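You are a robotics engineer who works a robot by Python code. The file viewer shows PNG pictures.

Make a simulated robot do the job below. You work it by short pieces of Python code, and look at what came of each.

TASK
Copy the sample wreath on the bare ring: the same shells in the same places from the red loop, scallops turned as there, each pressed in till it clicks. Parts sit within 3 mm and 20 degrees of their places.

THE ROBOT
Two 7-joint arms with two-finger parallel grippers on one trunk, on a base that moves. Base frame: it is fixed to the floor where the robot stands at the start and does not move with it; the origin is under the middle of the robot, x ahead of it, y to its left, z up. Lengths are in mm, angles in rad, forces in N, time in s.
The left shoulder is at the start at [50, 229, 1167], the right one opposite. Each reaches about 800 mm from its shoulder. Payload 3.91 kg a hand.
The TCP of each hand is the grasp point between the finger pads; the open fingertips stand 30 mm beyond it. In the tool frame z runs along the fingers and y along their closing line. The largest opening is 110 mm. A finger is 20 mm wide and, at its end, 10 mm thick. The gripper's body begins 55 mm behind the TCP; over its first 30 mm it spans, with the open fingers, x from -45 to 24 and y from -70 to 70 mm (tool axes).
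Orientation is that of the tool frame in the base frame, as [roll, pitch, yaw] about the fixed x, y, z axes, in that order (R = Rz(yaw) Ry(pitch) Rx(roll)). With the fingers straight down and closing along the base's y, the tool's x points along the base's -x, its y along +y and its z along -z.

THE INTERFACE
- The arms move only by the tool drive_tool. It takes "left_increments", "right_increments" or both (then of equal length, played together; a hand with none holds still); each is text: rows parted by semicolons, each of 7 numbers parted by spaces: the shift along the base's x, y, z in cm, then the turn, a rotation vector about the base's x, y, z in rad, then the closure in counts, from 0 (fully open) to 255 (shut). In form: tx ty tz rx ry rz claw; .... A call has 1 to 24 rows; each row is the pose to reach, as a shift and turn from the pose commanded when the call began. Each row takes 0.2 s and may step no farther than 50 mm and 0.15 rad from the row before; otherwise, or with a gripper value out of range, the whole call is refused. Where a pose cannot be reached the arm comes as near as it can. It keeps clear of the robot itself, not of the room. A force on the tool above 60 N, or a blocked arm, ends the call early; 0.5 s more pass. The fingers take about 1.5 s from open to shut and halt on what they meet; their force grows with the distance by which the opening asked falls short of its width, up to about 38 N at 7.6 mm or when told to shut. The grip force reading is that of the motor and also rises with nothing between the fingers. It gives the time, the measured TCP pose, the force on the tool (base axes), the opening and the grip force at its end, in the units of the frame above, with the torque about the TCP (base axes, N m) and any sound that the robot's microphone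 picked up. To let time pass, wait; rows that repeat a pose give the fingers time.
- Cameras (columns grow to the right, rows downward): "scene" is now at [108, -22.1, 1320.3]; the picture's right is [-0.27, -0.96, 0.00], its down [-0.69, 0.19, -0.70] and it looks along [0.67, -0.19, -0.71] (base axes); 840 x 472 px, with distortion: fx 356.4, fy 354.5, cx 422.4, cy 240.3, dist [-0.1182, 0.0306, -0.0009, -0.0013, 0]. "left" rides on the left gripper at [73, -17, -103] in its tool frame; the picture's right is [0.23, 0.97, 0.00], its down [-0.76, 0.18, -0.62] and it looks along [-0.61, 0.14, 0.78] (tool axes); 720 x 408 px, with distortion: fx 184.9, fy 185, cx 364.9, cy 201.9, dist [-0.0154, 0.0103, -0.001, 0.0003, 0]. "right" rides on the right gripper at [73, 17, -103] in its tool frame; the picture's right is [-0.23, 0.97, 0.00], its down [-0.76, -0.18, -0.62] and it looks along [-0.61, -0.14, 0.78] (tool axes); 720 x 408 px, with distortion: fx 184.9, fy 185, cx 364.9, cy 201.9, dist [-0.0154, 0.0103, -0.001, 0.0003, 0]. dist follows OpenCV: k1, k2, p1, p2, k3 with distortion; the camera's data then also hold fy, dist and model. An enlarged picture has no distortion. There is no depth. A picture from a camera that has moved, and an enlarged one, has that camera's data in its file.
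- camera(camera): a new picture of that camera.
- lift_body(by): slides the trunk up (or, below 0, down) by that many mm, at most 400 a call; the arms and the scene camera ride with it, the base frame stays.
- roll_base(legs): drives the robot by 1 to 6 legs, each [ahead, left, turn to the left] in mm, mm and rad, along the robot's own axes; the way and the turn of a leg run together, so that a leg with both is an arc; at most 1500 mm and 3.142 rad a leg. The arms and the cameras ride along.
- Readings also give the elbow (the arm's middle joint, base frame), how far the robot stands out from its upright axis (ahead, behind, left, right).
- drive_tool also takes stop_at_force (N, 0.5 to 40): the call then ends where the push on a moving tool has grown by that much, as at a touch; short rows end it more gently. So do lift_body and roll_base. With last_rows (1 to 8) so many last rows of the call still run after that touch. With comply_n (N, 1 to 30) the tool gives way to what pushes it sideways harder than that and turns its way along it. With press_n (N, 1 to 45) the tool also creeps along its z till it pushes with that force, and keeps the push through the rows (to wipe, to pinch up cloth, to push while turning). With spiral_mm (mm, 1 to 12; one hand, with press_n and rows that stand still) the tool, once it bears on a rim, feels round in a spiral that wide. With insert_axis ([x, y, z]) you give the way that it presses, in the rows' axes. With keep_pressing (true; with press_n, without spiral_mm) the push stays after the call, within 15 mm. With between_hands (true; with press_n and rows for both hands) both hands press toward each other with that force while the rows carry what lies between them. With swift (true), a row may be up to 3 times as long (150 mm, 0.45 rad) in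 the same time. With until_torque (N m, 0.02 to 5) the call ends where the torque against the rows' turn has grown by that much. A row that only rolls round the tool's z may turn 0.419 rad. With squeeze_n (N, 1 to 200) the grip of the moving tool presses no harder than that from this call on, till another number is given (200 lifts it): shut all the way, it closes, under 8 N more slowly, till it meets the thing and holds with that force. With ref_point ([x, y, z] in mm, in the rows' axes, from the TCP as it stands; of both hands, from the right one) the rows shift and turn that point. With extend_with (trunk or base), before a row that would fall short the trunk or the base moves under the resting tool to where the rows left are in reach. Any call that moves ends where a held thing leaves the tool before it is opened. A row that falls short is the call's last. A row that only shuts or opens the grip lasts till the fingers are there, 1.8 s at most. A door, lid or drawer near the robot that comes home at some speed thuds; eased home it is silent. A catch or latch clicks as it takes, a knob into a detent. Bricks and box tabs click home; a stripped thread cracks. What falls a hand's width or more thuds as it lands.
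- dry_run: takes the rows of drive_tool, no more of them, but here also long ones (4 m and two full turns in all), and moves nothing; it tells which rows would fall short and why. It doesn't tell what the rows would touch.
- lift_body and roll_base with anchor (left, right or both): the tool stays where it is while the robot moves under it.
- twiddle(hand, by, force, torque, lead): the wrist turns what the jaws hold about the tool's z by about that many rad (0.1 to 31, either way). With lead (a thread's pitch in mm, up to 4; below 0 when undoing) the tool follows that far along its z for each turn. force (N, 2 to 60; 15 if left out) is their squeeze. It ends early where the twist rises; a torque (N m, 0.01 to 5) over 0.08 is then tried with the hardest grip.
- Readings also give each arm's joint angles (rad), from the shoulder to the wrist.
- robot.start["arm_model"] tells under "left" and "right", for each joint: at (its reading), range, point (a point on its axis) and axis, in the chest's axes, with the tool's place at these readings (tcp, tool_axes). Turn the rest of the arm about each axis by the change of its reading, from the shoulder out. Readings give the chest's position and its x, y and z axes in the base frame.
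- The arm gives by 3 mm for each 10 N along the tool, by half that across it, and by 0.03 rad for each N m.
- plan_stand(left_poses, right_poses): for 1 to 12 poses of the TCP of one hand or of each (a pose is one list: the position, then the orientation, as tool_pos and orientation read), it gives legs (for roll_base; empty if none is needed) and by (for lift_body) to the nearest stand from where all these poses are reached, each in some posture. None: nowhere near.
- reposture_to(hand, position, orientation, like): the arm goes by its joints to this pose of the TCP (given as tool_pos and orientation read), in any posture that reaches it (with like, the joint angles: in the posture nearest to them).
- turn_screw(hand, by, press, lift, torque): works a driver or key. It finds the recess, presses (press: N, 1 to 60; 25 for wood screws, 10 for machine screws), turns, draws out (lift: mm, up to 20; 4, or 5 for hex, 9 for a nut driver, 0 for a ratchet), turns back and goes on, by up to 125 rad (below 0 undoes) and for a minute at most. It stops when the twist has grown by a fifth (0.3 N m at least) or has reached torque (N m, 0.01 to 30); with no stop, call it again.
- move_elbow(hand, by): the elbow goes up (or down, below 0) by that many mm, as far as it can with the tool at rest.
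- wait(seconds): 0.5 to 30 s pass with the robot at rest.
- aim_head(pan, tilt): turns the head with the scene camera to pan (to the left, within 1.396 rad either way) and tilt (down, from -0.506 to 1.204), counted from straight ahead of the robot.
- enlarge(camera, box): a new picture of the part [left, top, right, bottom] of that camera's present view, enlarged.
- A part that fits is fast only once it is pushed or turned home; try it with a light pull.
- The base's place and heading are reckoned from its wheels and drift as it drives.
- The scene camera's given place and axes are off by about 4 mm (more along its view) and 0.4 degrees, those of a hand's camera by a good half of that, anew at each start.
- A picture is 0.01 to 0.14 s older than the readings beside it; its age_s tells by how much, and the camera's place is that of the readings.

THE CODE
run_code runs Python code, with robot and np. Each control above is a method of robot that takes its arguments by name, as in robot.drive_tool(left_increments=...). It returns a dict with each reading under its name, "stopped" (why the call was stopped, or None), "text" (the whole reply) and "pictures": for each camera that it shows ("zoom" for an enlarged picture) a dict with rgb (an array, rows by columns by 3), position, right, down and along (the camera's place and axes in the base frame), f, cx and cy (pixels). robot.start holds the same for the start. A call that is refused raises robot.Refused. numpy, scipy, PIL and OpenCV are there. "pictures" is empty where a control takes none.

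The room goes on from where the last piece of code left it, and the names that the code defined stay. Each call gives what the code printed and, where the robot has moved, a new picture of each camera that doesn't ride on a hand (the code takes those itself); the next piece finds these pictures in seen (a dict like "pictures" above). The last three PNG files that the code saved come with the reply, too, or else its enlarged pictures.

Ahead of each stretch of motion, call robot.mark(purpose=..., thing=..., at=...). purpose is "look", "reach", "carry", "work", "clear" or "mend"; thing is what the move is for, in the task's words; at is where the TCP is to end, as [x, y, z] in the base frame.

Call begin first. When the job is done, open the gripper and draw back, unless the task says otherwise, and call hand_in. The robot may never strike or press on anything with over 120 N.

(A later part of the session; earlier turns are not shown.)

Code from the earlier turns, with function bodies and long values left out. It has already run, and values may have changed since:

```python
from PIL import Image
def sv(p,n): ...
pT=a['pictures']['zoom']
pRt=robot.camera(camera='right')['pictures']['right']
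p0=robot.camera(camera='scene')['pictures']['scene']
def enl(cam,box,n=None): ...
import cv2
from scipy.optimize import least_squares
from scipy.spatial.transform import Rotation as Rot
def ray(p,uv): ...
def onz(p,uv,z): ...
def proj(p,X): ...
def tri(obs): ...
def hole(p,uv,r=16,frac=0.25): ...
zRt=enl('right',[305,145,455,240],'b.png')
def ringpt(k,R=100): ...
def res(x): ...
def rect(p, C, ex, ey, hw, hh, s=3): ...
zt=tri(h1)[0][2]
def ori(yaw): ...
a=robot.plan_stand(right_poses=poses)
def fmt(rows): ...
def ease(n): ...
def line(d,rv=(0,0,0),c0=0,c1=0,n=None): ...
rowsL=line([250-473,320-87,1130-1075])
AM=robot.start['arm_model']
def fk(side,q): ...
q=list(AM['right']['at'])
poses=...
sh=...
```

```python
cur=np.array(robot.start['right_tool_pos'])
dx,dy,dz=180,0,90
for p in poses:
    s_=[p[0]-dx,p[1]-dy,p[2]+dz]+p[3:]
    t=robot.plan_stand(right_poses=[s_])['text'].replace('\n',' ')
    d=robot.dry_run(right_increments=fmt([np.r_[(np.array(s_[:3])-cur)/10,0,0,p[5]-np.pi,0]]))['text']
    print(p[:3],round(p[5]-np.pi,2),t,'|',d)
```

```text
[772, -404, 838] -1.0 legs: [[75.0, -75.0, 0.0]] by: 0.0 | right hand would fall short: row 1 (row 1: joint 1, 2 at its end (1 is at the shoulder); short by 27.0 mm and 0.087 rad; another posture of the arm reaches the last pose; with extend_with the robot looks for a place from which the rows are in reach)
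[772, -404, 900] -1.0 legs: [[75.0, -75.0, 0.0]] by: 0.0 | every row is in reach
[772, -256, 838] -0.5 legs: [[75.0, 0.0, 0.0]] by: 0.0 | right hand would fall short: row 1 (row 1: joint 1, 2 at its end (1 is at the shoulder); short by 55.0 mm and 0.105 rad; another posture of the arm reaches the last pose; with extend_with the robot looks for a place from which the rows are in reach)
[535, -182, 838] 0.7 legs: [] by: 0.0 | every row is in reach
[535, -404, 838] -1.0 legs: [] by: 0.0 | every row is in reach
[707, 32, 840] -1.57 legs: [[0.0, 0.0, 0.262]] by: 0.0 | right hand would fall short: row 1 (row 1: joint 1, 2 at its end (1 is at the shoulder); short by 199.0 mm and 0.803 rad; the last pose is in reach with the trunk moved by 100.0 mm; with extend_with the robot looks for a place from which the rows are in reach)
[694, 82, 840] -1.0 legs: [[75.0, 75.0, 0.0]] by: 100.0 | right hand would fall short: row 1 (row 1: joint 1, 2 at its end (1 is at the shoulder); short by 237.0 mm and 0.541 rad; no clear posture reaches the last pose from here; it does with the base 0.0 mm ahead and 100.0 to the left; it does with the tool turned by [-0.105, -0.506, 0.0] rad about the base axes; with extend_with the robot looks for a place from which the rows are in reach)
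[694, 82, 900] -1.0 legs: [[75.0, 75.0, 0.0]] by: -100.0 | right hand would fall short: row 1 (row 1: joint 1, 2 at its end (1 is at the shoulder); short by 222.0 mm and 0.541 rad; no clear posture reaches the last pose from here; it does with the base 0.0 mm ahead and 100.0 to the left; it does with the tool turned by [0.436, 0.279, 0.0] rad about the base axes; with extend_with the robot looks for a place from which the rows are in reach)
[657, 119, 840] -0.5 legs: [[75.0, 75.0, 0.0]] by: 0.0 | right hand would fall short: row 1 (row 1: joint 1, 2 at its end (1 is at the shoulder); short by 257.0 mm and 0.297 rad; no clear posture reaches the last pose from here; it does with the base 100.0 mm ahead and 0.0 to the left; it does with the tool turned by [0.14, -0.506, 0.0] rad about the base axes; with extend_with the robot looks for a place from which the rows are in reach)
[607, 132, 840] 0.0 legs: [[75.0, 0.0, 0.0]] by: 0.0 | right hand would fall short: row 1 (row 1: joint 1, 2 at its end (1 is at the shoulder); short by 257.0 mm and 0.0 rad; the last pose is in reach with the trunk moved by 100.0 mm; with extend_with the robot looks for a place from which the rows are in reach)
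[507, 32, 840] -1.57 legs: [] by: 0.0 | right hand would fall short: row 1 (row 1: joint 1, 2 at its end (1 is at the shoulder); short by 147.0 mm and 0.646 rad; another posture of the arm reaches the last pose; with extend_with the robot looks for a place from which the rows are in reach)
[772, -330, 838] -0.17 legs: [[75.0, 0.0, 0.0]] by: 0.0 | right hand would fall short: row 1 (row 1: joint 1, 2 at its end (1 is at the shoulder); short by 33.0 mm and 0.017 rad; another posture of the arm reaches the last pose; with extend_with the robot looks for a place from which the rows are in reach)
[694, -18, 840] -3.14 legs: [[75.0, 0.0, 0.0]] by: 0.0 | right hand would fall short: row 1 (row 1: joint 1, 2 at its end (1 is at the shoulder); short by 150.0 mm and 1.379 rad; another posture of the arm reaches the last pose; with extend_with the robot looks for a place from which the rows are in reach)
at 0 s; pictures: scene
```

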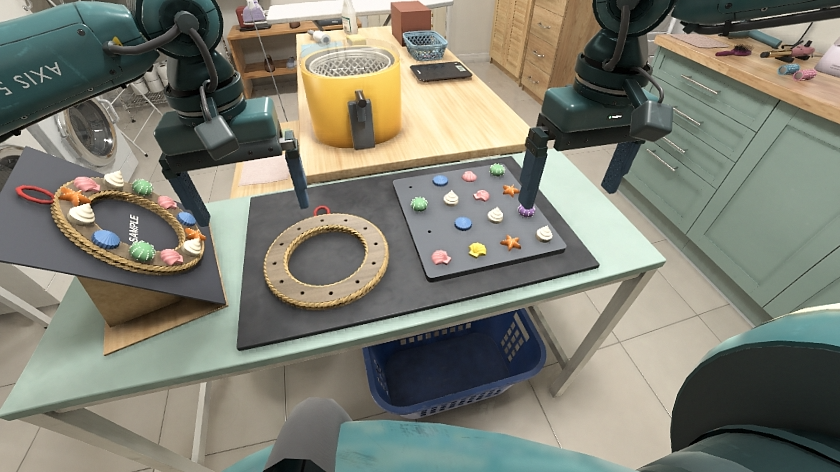

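```python
robot.mark(purpose='clear',thing='left hand, out of the way of the bare ring',at=[250,320,1130])
a=robot.drive_tool(left_increments=fmt(rowsL)); print(a['text'])
for dx,dy,dz in ((180,0,90),(180,30,60)):
  for p in poses:
    s_=[p[0]-dx,p[1]-dy,p[2]+dz]+p[3:]
    t=robot.plan_stand(right_poses=[s_])['text'].replace('\n',' ')
    d=robot.dry_run(right_increments=fmt([np.r_[(np.array(s_[:3])-cur)/10,0,0,p[5]-np.pi,0]]))['text']
    print(p[:3],round(p[5]-np.pi,2),t,'|',d.split('rad;',1)[-1][:130])
```

```text
time_s: 2.5
left_tool_pos: [249.0, 321.1, 1130.4]
left_orientation: [-3.139, 0.004, 3.14]
left_wrist_force: [0.3, 0.1, 0.7]
left_moment: [-0.03, 0.02, 0.0]
left_grip_width: 110.2
left_finger_force: 0.0
left_joint angles: [1.84, 1.497, -1.166, 2.37, -1.042, 2.002, -2.147]
left_elbow: [88.8, 534.6, 1185.2]
right_tool_pos: [384.0, -287.8, 1088.2]
right_orientation: [3.142, 0.001, 3.14]
right_wrist_force: [0.3, -0.4, 0.1]
right_moment: [0.01, 0.0, -0.01]
right_grip_width: 110.1
right_finger_force: 0.0
right_joint angles: [-0.398, 2.279, 0.48, 2.023, -0.983, 1.286, -2.464]
right_elbow: [146.8, -458.1, 1348.6]
left joints allow a turn about the tool's z of: [0.873, -5.061]
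trunk travel left (down, up): [-387.0, 116.0]
robot x, y, heading: [0.9, 0.8, 0.001]
stands out: [432.0, 295.0, 600.0, 533.0]
chest position: [0.6, -0.8, 1166.8]
chest axes: [[1.0, -0.0001, -0.0001], [0.0001, 1.0, 0.0001], [0.0001, -0.0001, 1.0]]
head pan, tilt: [-0.274, 0.794]
[772, -404, 838] -1.0 legs: [[75.0, -75.0, 0.0]] by: 0.0 |  another posture of the arm reaches the last pose; with extend_with the robot looks for a place from which the rows are in reach)
[772, -404, 900] -1.0 legs: [[75.0, -75.0, 0.0]] by: 0.0 | every row is in reach
[772, -256, 838] -0.5 legs: [[75.0, 0.0, 0.0]] by: 0.0 |  another posture of the arm reaches the last pose; with extend_with the robot looks for a place from which the rows are in reach)
[535, -182, 838] 0.7 legs: [] by: 0.0 | every row is in reach
[535, -404, 838] -1.0 legs: [] by: 0.0 | every row is in reach
[707, 32, 840] -1.57 legs: [[75.0, 0.0, 0.0]] by: 0.0 |  another posture of the arm reaches the last pose; with extend_with the robot looks for a place from which the rows are in reach)
[694, 82, 840] -1.0 legs: [[75.0, 75.0, 0.0]] by: 0.0 |  another posture of the arm reaches the last pose; with extend_with the robot looks for a place from which the rows are in reach)
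[694, 82, 900] -1.0 legs: [[75.0, 75.0, 0.0]] by: 0.0 |  another posture of the arm reaches the last pose; with extend_with the robot looks for a place from which the rows are in reach)
[657, 119, 840] -0.5 legs: [[75.0, 75.0, 0.0]] by: 0.0 |  another posture of the arm reaches the last pose; with extend_with the robot looks for a place from which the rows are in reach)
[607, 132, 840] 0.0 legs: [[0.0, 75.0, 0.0]] by: 0.0 |  another posture of the arm reaches the last pose; with extend_with the robot looks for a place from which the rows are in reach)
[507, 32, 840] -1.57 legs: [] by: 0.0 |  another posture of the arm reaches the last pose; with extend_with the robot looks for a place from which the rows are in reach)
[772, -330, 838] -0.17 legs: [[75.0, 0.0, 0.0]] by: 0.0 |  another posture of the arm reaches the last pose; with extend_with the robot looks for a place from which the rows are in reach)
[694, -18, 840] -3.14 legs: [[75.0, 0.0, 0.0]] by: 0.0 |  another posture of the arm reaches the last pose; with extend_with the robot looks for a place from which the rows are in reach)
[772, -404, 838] -1.0 legs: [[75.0, -75.0, 0.0]] by: 0.0 |  another posture of the arm reaches the last pose; with extend_with the robot looks for a place from which the rows are in reach)
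[772, -404, 900] -1.0 legs: [[75.0, -75.0, 0.0]] by: 0.0 |  another posture of the arm reaches the last pose; with extend_with the robot looks for a place from which the rows are in reach)
[772, -256, 838] -0.5 legs: [[75.0, 0.0, 0.0]] by: 0.0 |  another posture of the arm reaches the last pose; with extend_with the robot looks for a place from which the rows are in reach)
[535, -182, 838] 0.7 legs: [] by: 0.0 | every row is in reach
[535, -404, 838] -1.0 legs: [] by: 0.0 | every row is in reach
[707, 32, 840] -1.57 legs: [[75.0, 0.0, 0.0]] by: 0.0 |  another posture of the arm reaches the last pose; with extend_with the robot looks for a place from which the rows are in reach)
[694, 82, 840] -1.0 legs: [[75.0, 0.0, 0.0]] by: 0.0 |  another posture of the arm reaches the last pose; with extend_with the robot looks for a place from which the rows are in reach)
[694, 82, 900] -1.0 legs: [[75.0, 0.0, 0.0]] by: 0.0 |  another posture of the arm reaches the last pose; with extend_with the robot looks for a place from which the rows are in reach)
[657, 119, 840] -0.5 legs: [[75.0, 0.0, 0.0]] by: 0.0 |  another posture of the arm reaches the last pose; with extend_with the robot looks for a place from which the rows are in reach)
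[607, 132, 840] 0.0 legs: [[75.0, 0.0, 0.0]] by: 0.0 |  another posture of the arm reaches the last pose; with extend_with the robot looks for a place from which the rows are in reach)
[507, 32, 840] -1.57 legs: [] by: 0.0 |  another posture of the arm reaches the last pose; with extend_with the robot looks for a place from which the rows are in reach)
[772, -330, 838] -0.17 legs: [[75.0, 0.0, 0.0]] by: 0.0 |  another posture of the arm reaches the last pose; with extend_with the robot looks for a place from which the rows are in reach)
[694, -18, 840] -3.14 legs: [[75.0, 0.0, 0.0]] by: 0.0 |  another posture of the arm reaches the last pose; with extend_with the robot looks for a place from which the rows are in reach)
at 2 s; pictures: scene
```

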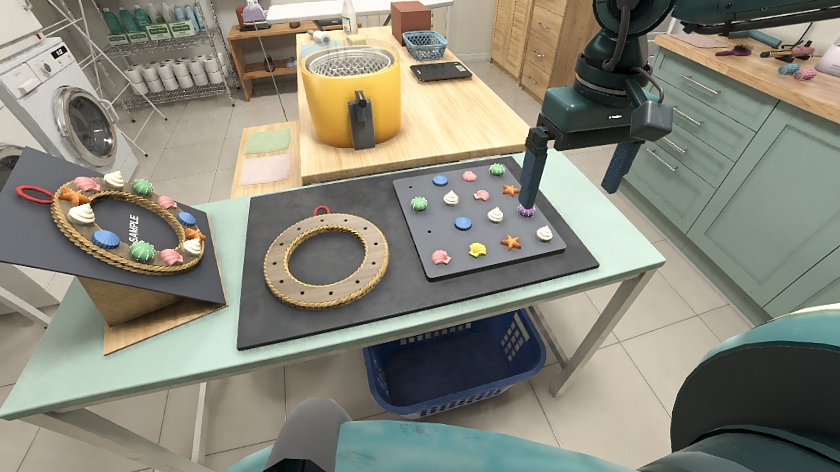

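```python
pL2=robot.camera(camera='left')['pictures']['left']
im=pL2['rgb'].copy()
for z,col in ((0,(255,0,0)),(250,(0,0,255))):
    for x in (100,200,300,400):
        uv=proj(pL2,[[x,y,z] for y in range(-400,401,50)])
        cv2.polylines(im,[uv.astype(np.int32)],False,col,1)
Image.fromarray(im).resize((1440,816)).save('a.png')
z_=enl('left',[150,0,400,110],'b.png')
```

```text
at 2 s; pictures: a.png, b.png
```

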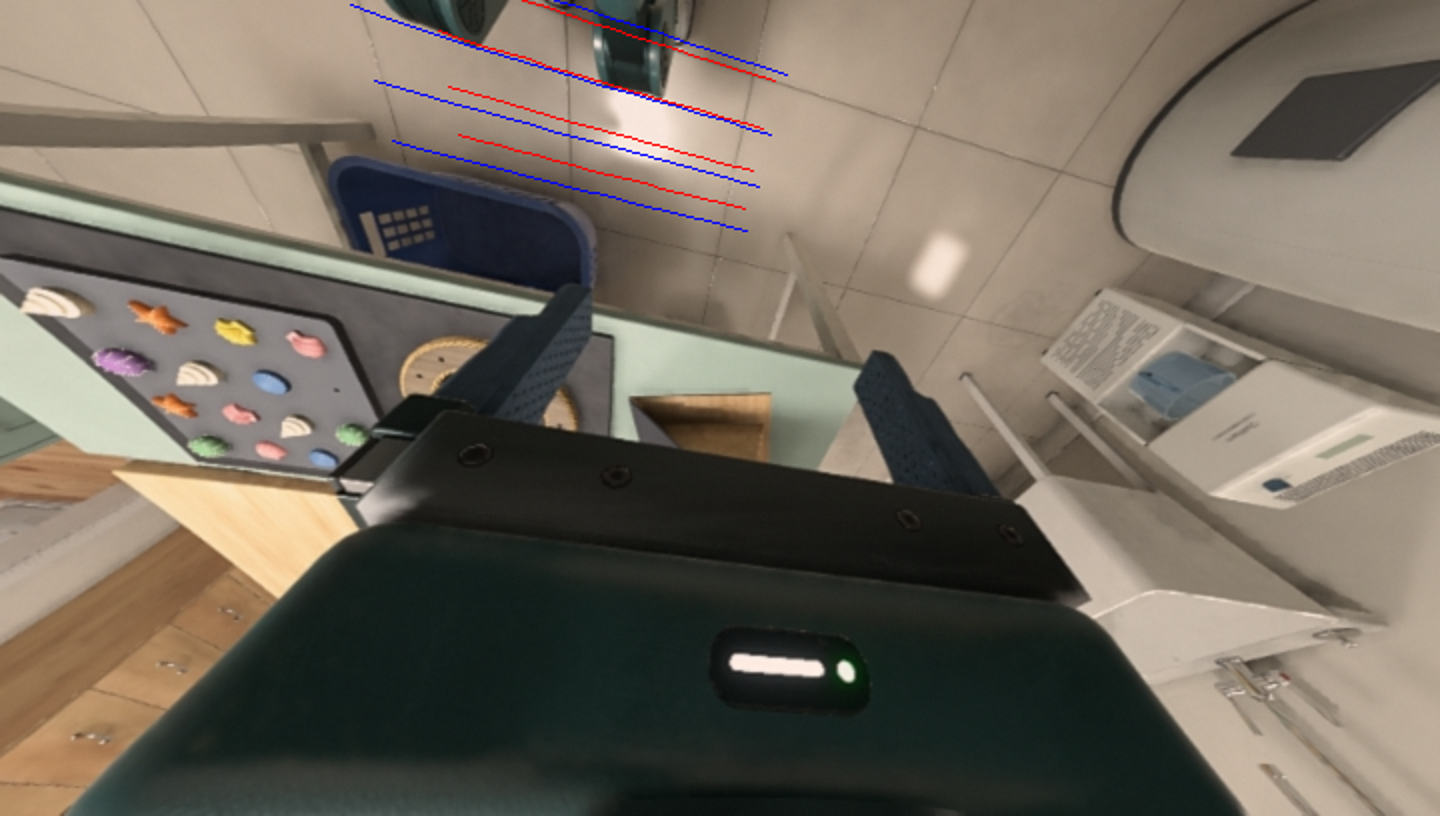

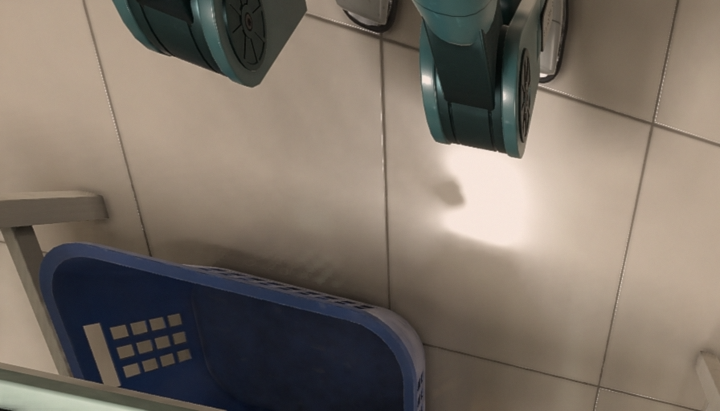

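```python
robot.mark(purpose='reach',thing='shells on the tray',at=[584,-278,1088])
a=robot.roll_base(legs=[[200,10,0]]); print(a['text'])
st=a
p1=robot.camera(camera='right')['pictures']['right']; sv(p1,'a.png')
```

```text
time_s: 8.5
left_tool_pos: [403.7, 329.3, 1130.5]
left_orientation: [-3.141, 0.002, -3.139]
left_wrist_force: [-0.3, -0.1, 1.0]
left_moment: [0.02, 0.02, 0.02]
left_grip_width: 110.2
left_finger_force: 0.1
left_joint angles: [1.838, 1.496, -1.168, 2.37, -1.042, 2.002, -2.145]
left_elbow: [242.9, 545.0, 1185.7]
right_tool_pos: [541.3, -279.4, 1089.1]
right_orientation: [-3.14, 0.001, -3.142]
right_wrist_force: [0.9, -0.6, -0.1]
right_moment: [0.01, 0.0, 0.0]
right_grip_width: 110.1
right_finger_force: 0.2
right_joint angles: [-0.398, 2.281, 0.48, 2.023, -0.983, 1.286, -2.463]
right_elbow: [305.0, -449.3, 1351.3]
trunk travel left (down, up): [-387.0, 116.0]
robot x, y, heading: [158.2, 9.2, -0.002]
stands out: [432.0, 295.0, 600.0, 533.0]
chest position: [155.5, 8.4, 1167.3]
chest axes: [[1.0, 0.001, 0.0], [-0.001, 1.0, 0.0], [0.0, 0.0, 1.0]]
head pan, tilt: [-0.274, 0.794]
stops so far: 1
stopped in leg 1: the robot was blocked (the scanner: something stands in the base's way); the commanded pose is now the measured one
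at 8 s; pictures: scene, a.png
```

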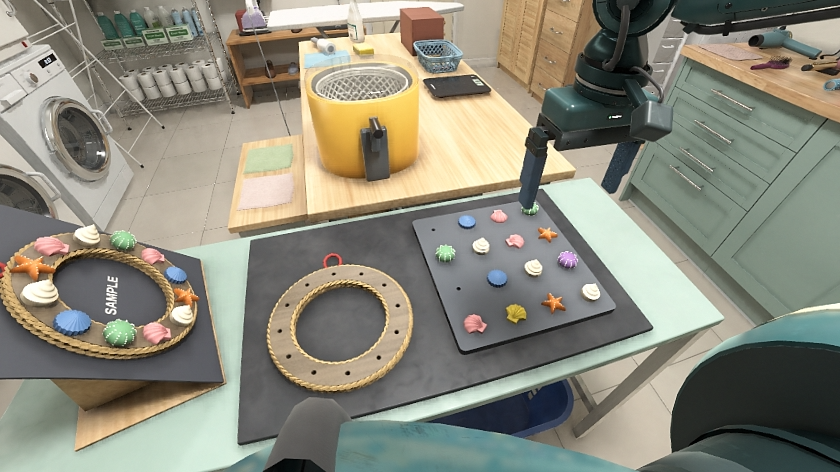

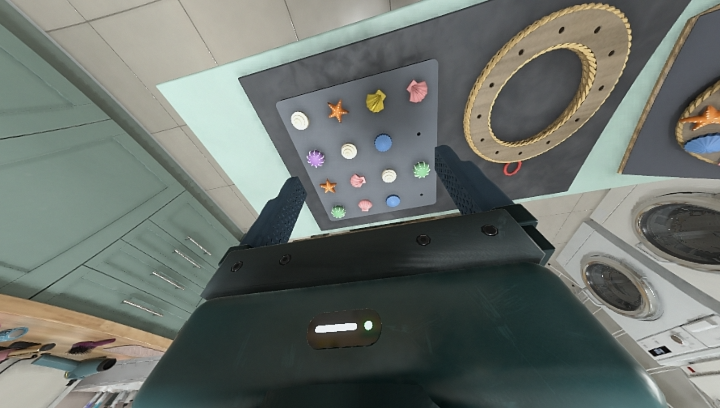

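```python
print(robot.plan_stand(right_poses=poses[:12])['text'])
zRt2=enl('right',[270,55,445,225])
Image.fromarray(rect(zRt2,[655,-293,zt+6],[1,0,0],[0,1,0],150,160,3)).save('b.png')
pL3=robot.camera(camera='left')['pictures']['left']
z_=enl('left',[150,0,400,110],'a.png')
```

```text
legs: [[-75.0, -150.0, 0.0], [0.0, 0.0, 1.047]]
by: -100.0
at 8 s; pictures: scene, b.png, a.png
```

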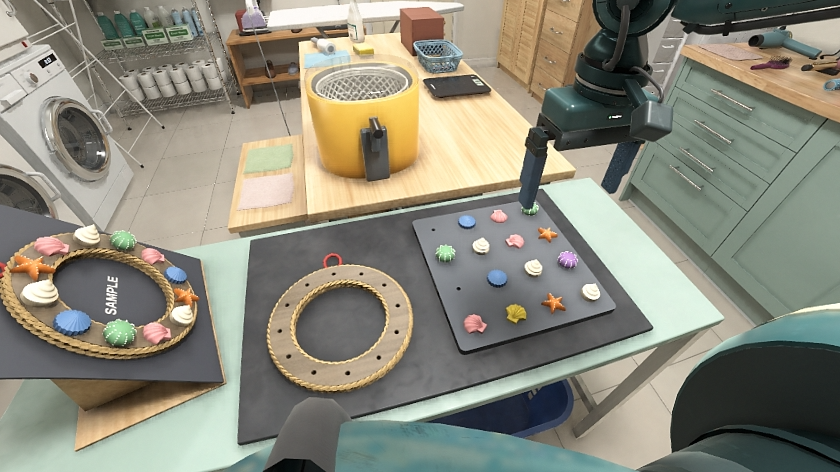

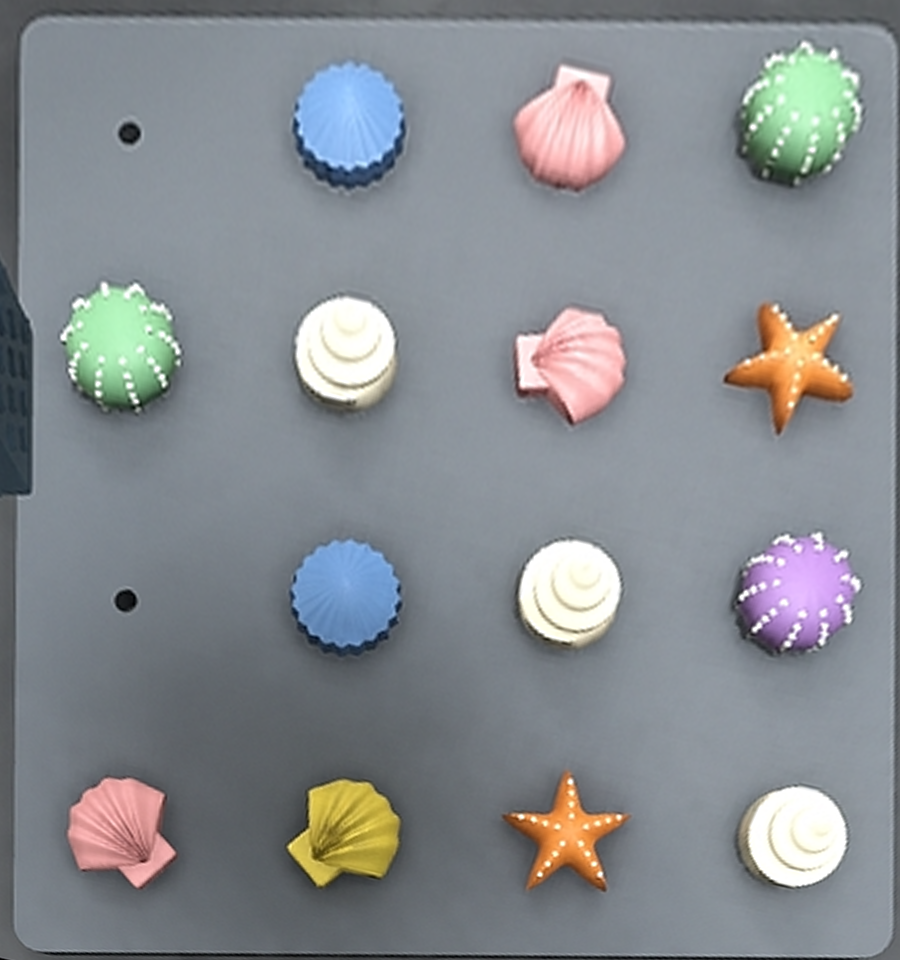

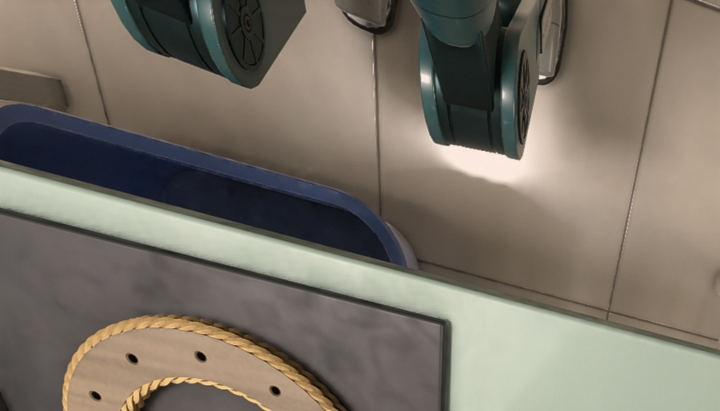

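```python
robot.mark(purpose='reach',thing='shells on the tray',at=[609,-154,1089])
a=robot.roll_base(legs=[[0,0,0.30]]); print(a['text'])
st=a
if not a['stopped']:
    st=robot.aim_head(pan=-0.66,tilt=0.88); print(st['text'])
```

```text
time_s: 10.0
left_tool_pos: [295.6, 389.0, 1129.8]
left_orientation: [3.141, 0.003, -2.836]
left_wrist_force: [-0.7, 1.0, -0.2]
left_moment: [0.0, -0.05, 0.02]
left_grip_width: 110.2
left_finger_force: 0.2
left_joint angles: [1.838, 1.496, -1.168, 2.37, -1.042, 2.002, -2.145]
left_elbow: [76.2, 545.2, 1186.3]
right_tool_pos: [609.2, -150.3, 1089.2]
right_orientation: [3.141, 0.0, -2.834]
right_wrist_force: [-0.7, 0.2, -0.4]
right_moment: [0.03, 0.0, -0.02]
right_grip_width: 110.1
right_finger_force: 0.0
right_joint angles: [-0.398, 2.281, 0.48, 2.023, -0.983, 1.286, -2.463]
right_elbow: [436.4, -384.3, 1351.6]
trunk travel left (down, up): [-387.0, 116.0]
robot x, y, heading: [155.6, 12.9, 0.31]
stands out: [432.0, 295.0, 600.0, 533.0]
chest position: [155.5, 8.3, 1167.3]
chest axes: [[0.9532, 0.3022, 0.0], [-0.3022, 0.9532, 0.0002], [0.0001, -0.0002, 1.0]]
head pan, tilt: [-0.274, 0.794]
stops so far: 1
time_s: 11.2
left_tool_pos: [295.4, 389.3, 1129.7]
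left_orientation: [3.141, 0.003, -2.836]
left_wrist_force: [-0.7, -0.1, 0.6]
left_moment: [0.0, 0.03, 0.01]
left_grip_width: 110.2
left_finger_force: 0.1
left_joint angles: [1.838, 1.496, -1.168, 2.37, -1.042, 2.002, -2.145]
left_elbow: [76.2, 545.2, 1186.3]
right_tool_pos: [609.1, -150.0, 1089.3]
right_orientation: [3.139, 0.0, -2.834]
right_wrist_force: [0.1, 0.3, 0.1]
right_moment: [0.0, -0.03, 0.0]
right_grip_width: 110.1
right_finger_force: 0.1
right_joint angles: [-0.398, 2.281, 0.48, 2.023, -0.983, 1.286, -2.463]
right_elbow: [436.4, -384.3, 1351.6]
trunk travel left (down, up): [-387.0, 116.0]
robot x, y, heading: [155.6, 13.0, 0.31]
stands out: [432.0, 295.0, 600.0, 533.0]
chest position: [155.5, 8.5, 1167.3]
chest axes: [[0.9531, 0.3026, 0.0], [-0.3026, 0.9531, 0.0], [0.0, 0.0, 1.0]]
head pan, tilt: [-0.66, 0.88]
stops so far: 1
at 11 s; pictures: scene
```

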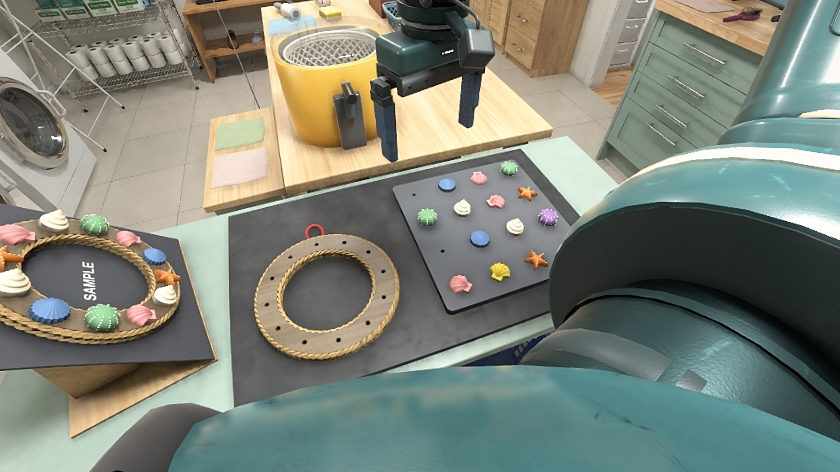

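```python
SZ={'scene':(840,472),'left':(720,408),'right':(720,408)}
def zoom_at(cam,pf,X,half=None,rad=None):
    W,H=SZ[cam];u,v=proj(pf,X)
    if not(3<u<W-3 and 3<v<H-3): return None
    if np.dot(np.array(X)-pf['position'],pf['along'])<10: return None
    if rad is not None:
        uv=proj(pf,[np.array(X)+np.array([i,j,0])*rad for i in(-1,1) for j in(-1,1)])
        l,t=uv.min(0);r,b=uv.max(0)
        l=min(l,u-30);r=max(r,u+30);t=min(t,v-20);b=max(b,v+20)
    else:
        l,r,t,b=u-half*1.7,u+half*1.7,v-half,v+half
    return enl(cam,[int(max(0,l)),int(max(0,t)),int(min(W,r)),int(min(H,b))])
pf=robot.camera(camera='right')['pictures']['right']; sv(pf,'a.png')
ps=robot.camera(camera='scene')['pictures']['scene']
RC=np.array([611,30,810.])
z1=zoom_at('right',pf,RC,rad=125); z2=zoom_at('scene',ps,RC,rad=125)
Image.fromarray(rect(z1,RC,[1,0,0],[0,1,0],150,150,3)).save('b.png')
Image.fromarray(rect(z2,RC,[1,0,0],[0,1,0],150,150,3)).save('c.png')
```

```text
at 11 s; pictures: a.png, b.png, c.png
```

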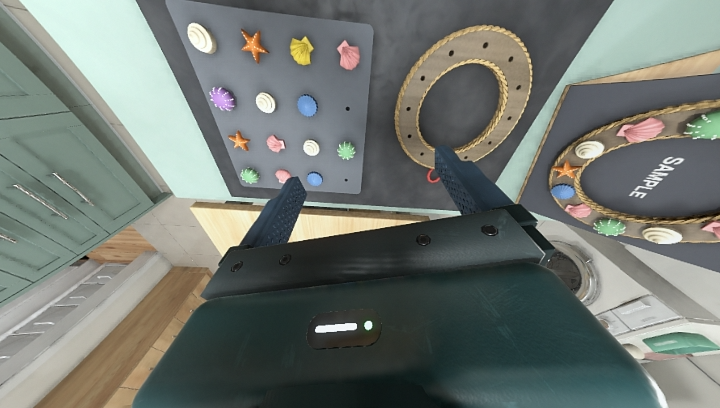

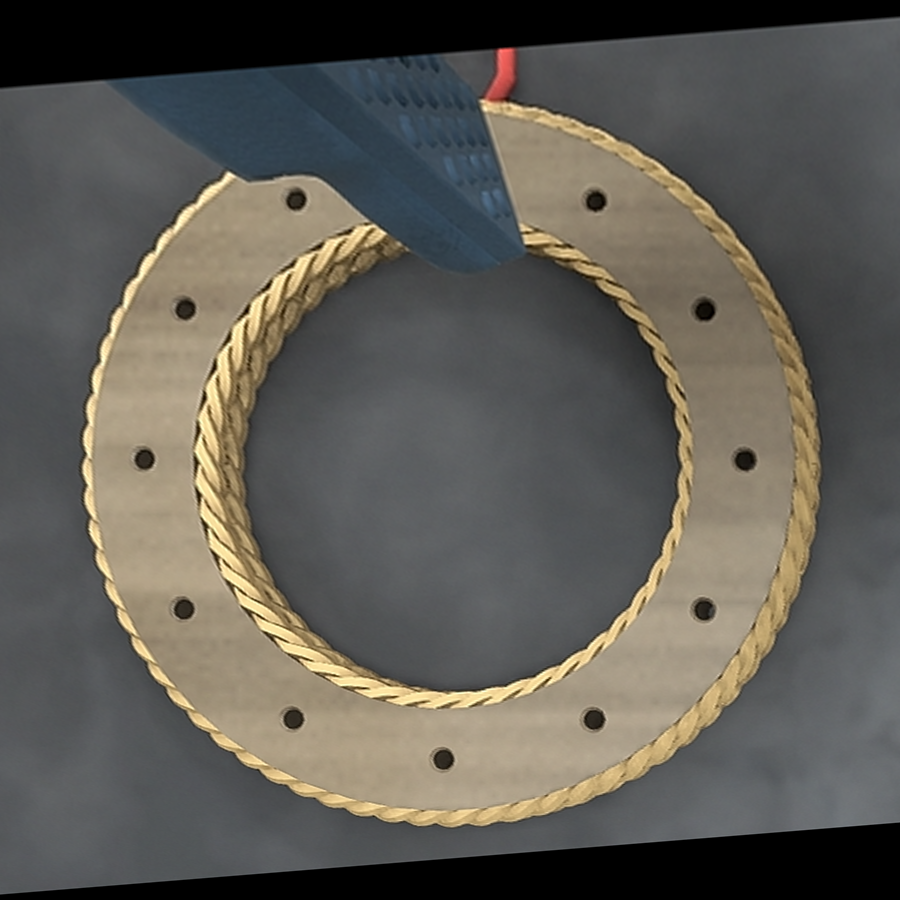

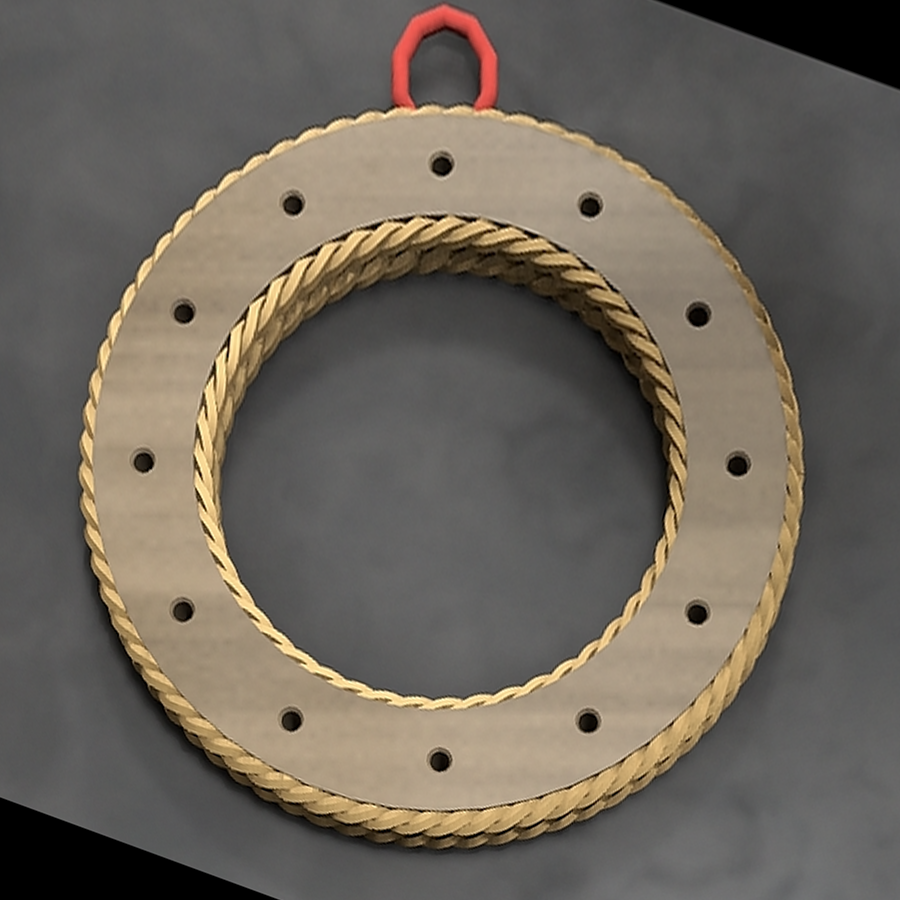

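```python
from scipy import ndimage as ndi
EX=np.array([1.,0,0]);EY=np.array([0,1.,0])
ring=dict(c=np.array([608,31.8,810.]),th=0.0,R=100.)
def H(k): 
    a=ring['th']-np.radians(30*k); return ring['c']+ring['R']*np.array([np.cos(a),np.sin(a),0])
TH={'t0':np.array([614.5,-184.5,807.]),'t1':np.array([771,-185.,807.])}
def find_hole(cam,pf,X,hw=10,s=10):
    z=zoom_at(cam,pf,X,rad=hw)
    if z is None: return None
    im=rect(z,X,EX,EY,hw,hw,s)
    g=cv2.GaussianBlur(im.astype(float).mean(2),(0,0),1.5)
    sm=cv2.GaussianBlur(g,(0,0),12); c=int(hw*s)
    yy,xx=np.mgrid[:2*c,:2*c]; sm[(xx-c)**2+(yy-c)**2>(4.5*s)**2]=999
    v0,u0=np.unravel_index(sm.argmin(),sm.shape)
    an=np.linspace(0,2*np.pi,72,endpoint=False); rr=np.arange(2.4,6.2,0.05)
    ce=np.array([u0,v0],float)
    dark=g[v0,u0]
    for it in range(2):
        P=ndi.map_coordinates(g,[ce[1]+s*np.outer(np.sin(an),rr),ce[0]+s*np.outer(np.cos(an),rr)],order=1,mode='nearest')
        D=np.gradient(P,axis=1);pts=[]
        for i in range(72):
            d=D[i];bg=P[i,-10:].mean()
            pk=[j for j in range(2,len(rr)-2) if d[j]>=d[j-1] and d[j]>d[j+1] and d[j]>max(0.3*d.max(),0.8)]
            if pk: pts.append(ce+s*rr[pk[-1]]*np.array([np.cos(an[i]),np.sin(an[i])]))
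        if len(pts)<40: return None
        pts=np.array(pts)
        f=least_squares(lambda x:np.linalg.norm(pts-x[:2],axis=1)-x[2],np.r_[ce,4*s],loss='cauchy',f_scale=1.0)
        ce=f.x[:2]
    q=np.mean(np.abs(f.fun)<2)*len(pts)/72
    Y=np.array(X)+(hw-ce[1]/s)*EX+(hw-ce[0]/s)*EY
    vis=im.copy();cv2.circle(vis,(int(round(ce[0])),int(round(ce[1]))),int(abs(f.x[2])),(255,0,0),1)
    ok=q>0.6 and 3.2<f.x[2]/s<4.8 and dark<0.6*np.median(P[:,-5:])
    return dict(X=Y,r=f.x[2]/s,q=q,ok=ok,vis=vis,uv=proj(z,Y),p={k:v for k,v in z.items() if k!='rgb'},cam=cam)
OBS=[];VIEW=[0]
def survey(cam,keys=None,save=None,pr=True):
    pf=robot.camera(camera=cam)['pictures'][cam];vs=[];out={}
    VIEW[0]+=1
    for k in (keys if keys is not None else list(range(12))+list(TH)):
        X=TH[k] if k in TH else H(k)
        h=find_hole(cam,pf,X)
        if h is None: continue
        v=h.pop('vis');cv2.putText(v,str(k)+('' if h['ok'] else ' x'),(3,18),0,0.6,(255,255,0),2);vs.append(v)
        if h['ok']:
            h['k']=k;h['view']=VIEW[0];OBS.append(h);out[k]=h
            if pr: print(cam,k,h['X'],round(h['r'],2),round(h['q'],2))
    if save and vs:
        while len(vs)%5: vs.append(np.zeros_like(vs[0]))
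        Image.fromarray(np.vstack([np.hstack(vs[i:i+5]) for i in range(0,len(vs),5)])).save(save)
    return out
survey('right',save='a.png');survey('scene',save='b.png');survey('left',save='c.png');
```

```text
right 1 [695.09 -17.7  810.  ] 4.31 0.71
right 2 [658.67 -54.35 810.  ] 4.04 0.64
right 3 [608.1  -67.62 810.  ] 4.33 0.86
right 4 [558.04 -54.02 810.  ] 4.34 0.96
right 5 [521.34 -17.21 810.  ] 4.33 0.79
right 8 [558.32 119.96 810.  ] 4.31 0.64
right 10 [658.47 118.73 810.  ] 3.41 0.68
right 11 [694.99  81.96 810.  ] 3.41 0.65
right t0 [ 617.35 -182.82  807.  ] 3.81 1.0
right t1 [ 776.6  -183.16  807.  ] 3.8 1.0
scene 0 [706.35  32.91 810.  ] 4.25 0.92
scene 1 [692.63 -16.76 810.  ] 4.26 0.96
scene 2 [656.04 -52.91 810.  ] 4.24 0.93
scene 3 [606.34 -65.98 810.  ] 4.26 0.83
scene 4 [556.9  -52.47 810.  ] 4.27 0.81
scene 5 [520.71 -16.12 810.  ] 4.29 0.88
scene 6 [507.7   33.54 810.  ] 4.29 0.92
scene 7 [521.49  82.97 810.  ] 4.1 0.68
scene 8 [558.02 119.03 810.  ] 4.05 0.69
scene 9 [607.63 132.19 810.  ] 4.05 0.64
scene 10 [657.15 118.96 810.  ] 4.24 0.76
scene 11 [693.39  82.56 810.  ] 4.26 0.89
scene t0 [ 614.09 -179.11  807.  ] 3.79 1.0
scene t1 [ 771.98 -179.72  807.  ] 3.79 1.0
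left 0 [704.26  32.23 810.  ] 4.26 0.89
left 1 [690.35 -17.58 810.  ] 4.26 0.92
left 2 [653.58 -53.96 810.  ] 4.24 0.79
left 3 [603.49 -67.21 810.  ] 4.26 0.85
left 4 [553.59 -53.79 810.  ] 4.27 0.92
left 5 [517.26 -17.24 810.  ] 4.28 0.93
left 6 [504.07  32.65 810.  ] 4.27 0.89
left 7 [517.77  82.53 810.  ] 4.24 0.89
left 8 [554.6  119.04 810.  ] 4.26 0.92
left 9 [604.71 132.3  810.  ] 4.25 0.9
left 10 [654.68 118.81 810.  ] 4.27 0.89
left 11 [691.05  82.16 810.  ] 4.27 0.93
left t0 [ 610.88 -178.98  807.  ] 3.77 1.0
left t1 [ 769.87 -179.33  807.  ] 3.75 1.0
at 11 s; pictures: a.png, b.png, c.png
```

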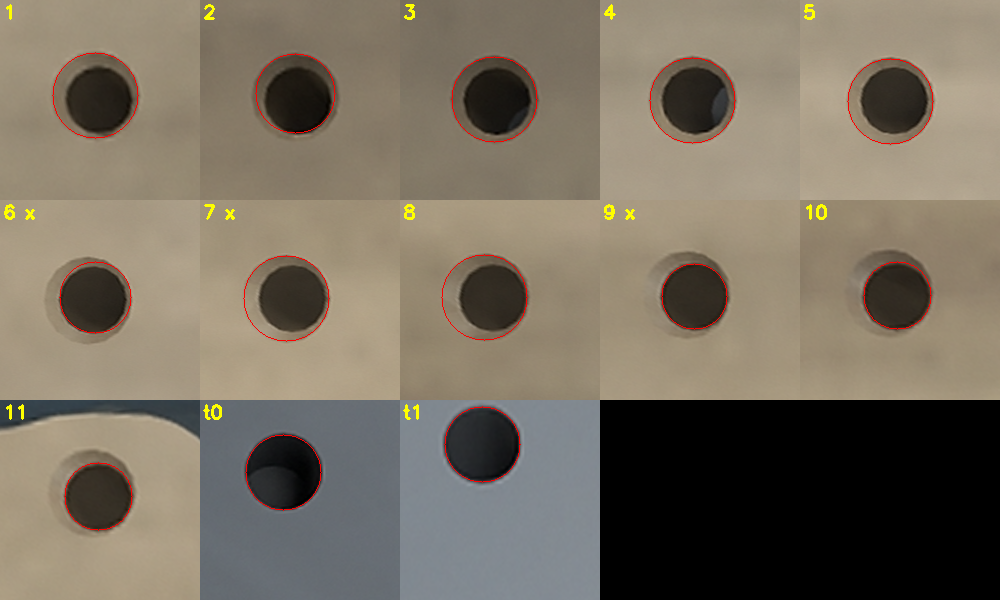

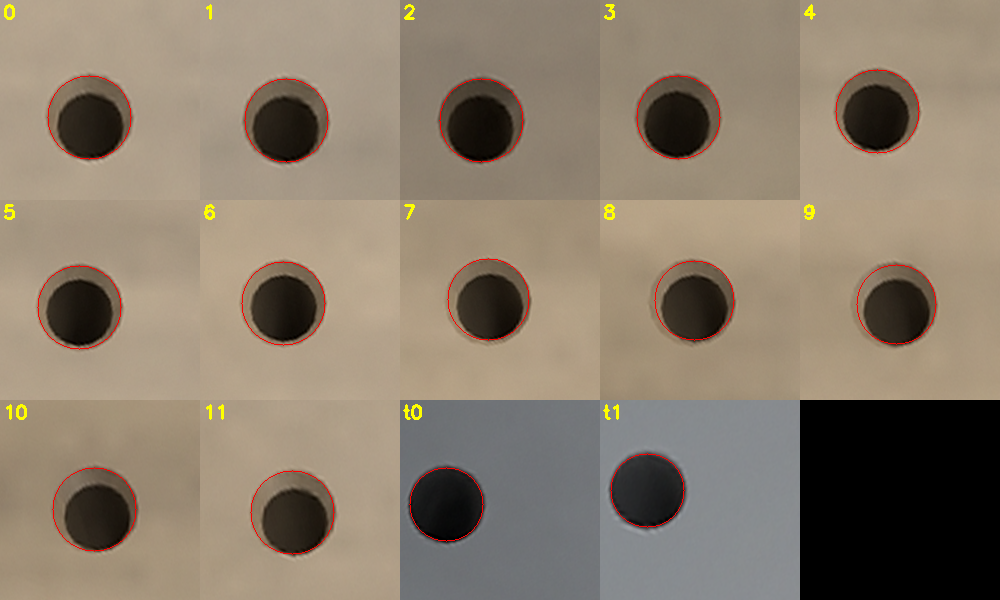

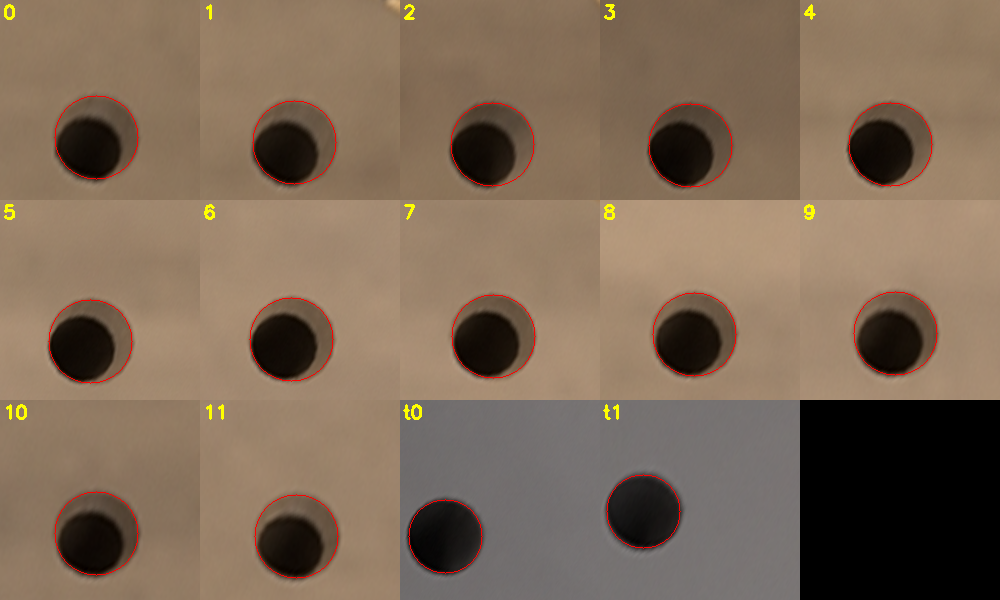

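```python
def find_hole(cam,pf,X,hw=11,s=10,r0=3.3):
    z=zoom_at(cam,pf,X,rad=hw)
    if z is None: return None
    im=rect(z,X,EX,EY,hw,hw,s)
    g=cv2.GaussianBlur(im.astype(float).mean(2),(0,0),1.5)
    sm=cv2.GaussianBlur(g,(0,0),18); c=int(hw*s)
    yy,xx=np.mgrid[:2*c,:2*c]; sm[(xx-c)**2+(yy-c)**2>(6*s)**2]=999
    v0,u0=np.unravel_index(sm.argmin(),sm.shape)
    an=np.linspace(0,2*np.pi,72,endpoint=False); rr=np.arange(1.5,6.2,0.05)
    ce=np.array([u0,v0],float);dark=g[v0,u0]
    for it in range(2):
        P=ndi.map_coordinates(g,[ce[1]+s*np.outer(np.sin(an),rr),ce[0]+s*np.outer(np.cos(an),rr)],order=1,mode='nearest')
        D=np.gradient(np.sqrt(P+10),axis=1)
        if it: D[:,np.abs(rr-r0)>0.5]=-9
        j=D.argmax(1)
        pts=ce+s*rr[j][:,None]*np.c_[np.cos(an),np.sin(an)]
        f=least_squares(lambda x:np.linalg.norm(pts-x[:2],axis=1)-x[2],np.r_[ce,r0*s],loss='cauchy',f_scale=1.0)
        ce=f.x[:2]
    q=np.mean(np.abs(f.fun)<1.5)
    Y=np.array(X)+(hw-ce[1]/s)*EX+(hw-ce[0]/s)*EY
    if not np.all(np.abs(ce-c)<c): return None
    vis=im.copy();cv2.circle(vis,(int(round(ce[0])),int(round(ce[1]))),int(abs(f.x[2])),(255,0,0),1)
    ok=q>0.85 and abs(f.x[2]/s-r0)<0.25 and dark<0.6*np.median(P[:,-5:])
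    return dict(X=Y,r=f.x[2]/s,q=q,ok=ok,vis=vis,uv=proj(z,Y),p={k:v for k,v in z.items() if k!='rgb'},cam=cam)
OBS=[];VIEW=[0]
def survey(cam,keys=None,save=None,pr=True):
    pf=robot.camera(camera=cam)['pictures'][cam];vs=[];out={}
    VIEW[0]+=1
    for k in (keys if keys is not None else list(range(12))+list(TH)):
        X=TH[k] if k in TH else H(k)-[0,0,1]
        try: h=find_hole(cam,pf,X,r0=3.8 if k in TH else 3.3)
        except robot.Refused: h=None
        if h is None: continue
        v=h.pop('vis');cv2.putText(v,str(k)+('' if h['ok'] else ' x'),(3,18),0,0.6,(255,255,0),2);vs.append(v)
        if h['ok']:
            h['k']=k;h['view']=VIEW[0];OBS.append(h);out[k]=h
            if pr: print(cam,k,h['X'],round(h['r'],2),round(h['q'],2))
    if save and vs:
        while len(vs)%5: vs.append(np.zeros_like(vs[0]))
        Image.fromarray(np.vstack([np.hstack(vs[i:i+5]) for i in range(0,len(vs),5)])).save(save)
    return out
TH={'t0':np.array([614.5,-181,807.]),'t1':np.array([773,-181.,807.])}
CAL={c:np.zeros(6) for c in SZ}
def cor(p,c):
    if isinstance(c,str): c=CAL[c]
    M=np.array([p['right'],p['down'],p['along']]).T
    q=dict(p);q['position']=np.array(p['position'])+M@c[:3]
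    M2=M@Rot.from_rotvec(c[3:]*1e-3).as_matrix()
    q['right'],q['down'],q['along']=M2.T
    return q
def bundle(pr=True):
    cams=list(SZ);tk=list(TH);views=sorted({o['view'] for o in OBS});nt=len(tk)
    pre=[]
    for o in OBS:
        M=np.array([o['p']['right'],o['p']['down'],o['p']['along']]).T
        oo,d=ray(o['p'],o['uv']);pre.append((oo,M,np.linalg.solve(M,d)))
    O=np.array([p[0] for p in pre]);M=np.array([p[1] for p in pre]);Dc=np.array([p[2] for p in pre])
    ci=np.array([cams.index(o['cam']) for o in OBS]);vi=np.array([views.index(o['view']) for o in OBS])
    ist=np.array([o['k'] in TH for o in OBS]);ki=np.array([tk.index(o['k']) if o['k'] in TH else o['k'] for o in OBS])
    def model(x):
        c=x[:18].reshape(3,6)[ci]+x[24+2*nt:].reshape(-1,6)[vi]
        o=O+np.einsum('nij,nj->ni',M,c[:,:3]);d=np.einsum('nij,nj->ni',M,Dc+np.cross(c[:,3:]*1e-3,Dc))
        a=x[21]-np.radians(30*ki);X=np.c_[x[18]+x[22]*np.cos(a),x[19]+x[22]*np.sin(a),np.full(len(a),x[20]-1)]
        T=x[24:24+2*nt].reshape(-1,2);X[ist]=np.c_[T[ki[ist]],np.full(ist.sum(),x[23])]
        return (o+d*((X[:,2]-o[:,2])/d[:,2])[:,None]-X)[:,:2]
    sig=np.r_[2.5,2.5,4,5,5,5,[1.4,1.4,2.2,2.8,2.8,2.8]*2]
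    def res(x): return np.r_[model(x).ravel()/0.1,x[:18]/sig,x[24+2*nt:]/np.tile([.25,.25,.25,1,1,1],len(views)),(x[22]-100)/1.0]
    x0=np.r_[np.concatenate([CAL[c] for c in cams]),ring['c'],ring['th'],ring['R'],TH[tk[0]][2],np.concatenate([TH[k][:2] for k in tk]),np.zeros(6*len(views))]
    f=least_squares(res,x0);x=f.x
    sd=np.sqrt(np.diag(np.linalg.pinv(f.jac.T@f.jac)))
    for i,c in enumerate(cams): CAL[c]=x[6*i:6*i+6]
    ring.update(c=x[18:21].copy(),th=x[21],R=x[22])
    for i,k in enumerate(tk): TH[k]=np.r_[x[24+2*i:26+2*i],x[23]]
    if pr:
        print('rms',np.sqrt((model(x)**2).mean()).round(3),'ring',x[18:23],np.degrees(x[21]).round(2),'sd',sd[18:24]);print(TH);print(CAL,'sd right',sd[12:18])
        print('last views',x[24+2*nt:].reshape(-1,6)[-3:])
for c in ('right','scene','left'): print(c,list(survey(c,pr=False)))
bundle()
```

```text
right [1, 2, 3, 4, 5, 6, 7, 8, 9, 10, 11, 't0', 't1']
scene [0, 1, 2, 3, 4, 5, 6, 7, 8, 9, 10, 11, 't0', 't1']
left [5, 6, 7, 8, 9, 10, 't0', 't1']
rms 0.033 ring [607.35  32.06 809.61  -0.   100.2 ] -0.06 sd [1.48 1.06 1.99 0.   0.33 2.05]
{'t0': array([ 617.15, -183.37,  804.38]), 't1': array([ 777.46, -183.57,  804.38])}
{'scene': array([ 1.4 , -1.71, -5.49,  0.19,  1.32, -3.99]), 'left': array([-0.26,  1.13,  2.23,  1.34, -1.37, -2.73]), 'right': array([-0.02, -1.48, -0.2 , -1.34, -0.25, -1.32])} sd right [1.25 1.06 1.57 1.24 1.49 1.56]
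last views [[-0.   -0.05 -0.   -0.17 -0.03 -0.17]
 [ 0.01 -0.02 -0.02  0.01  0.05 -0.16]
 [-0.01  0.04  0.03  0.17 -0.18 -0.35]]
at 11 s; pictures: 212_zoom.png, 213_zoom.png, 214_zoom.png
```

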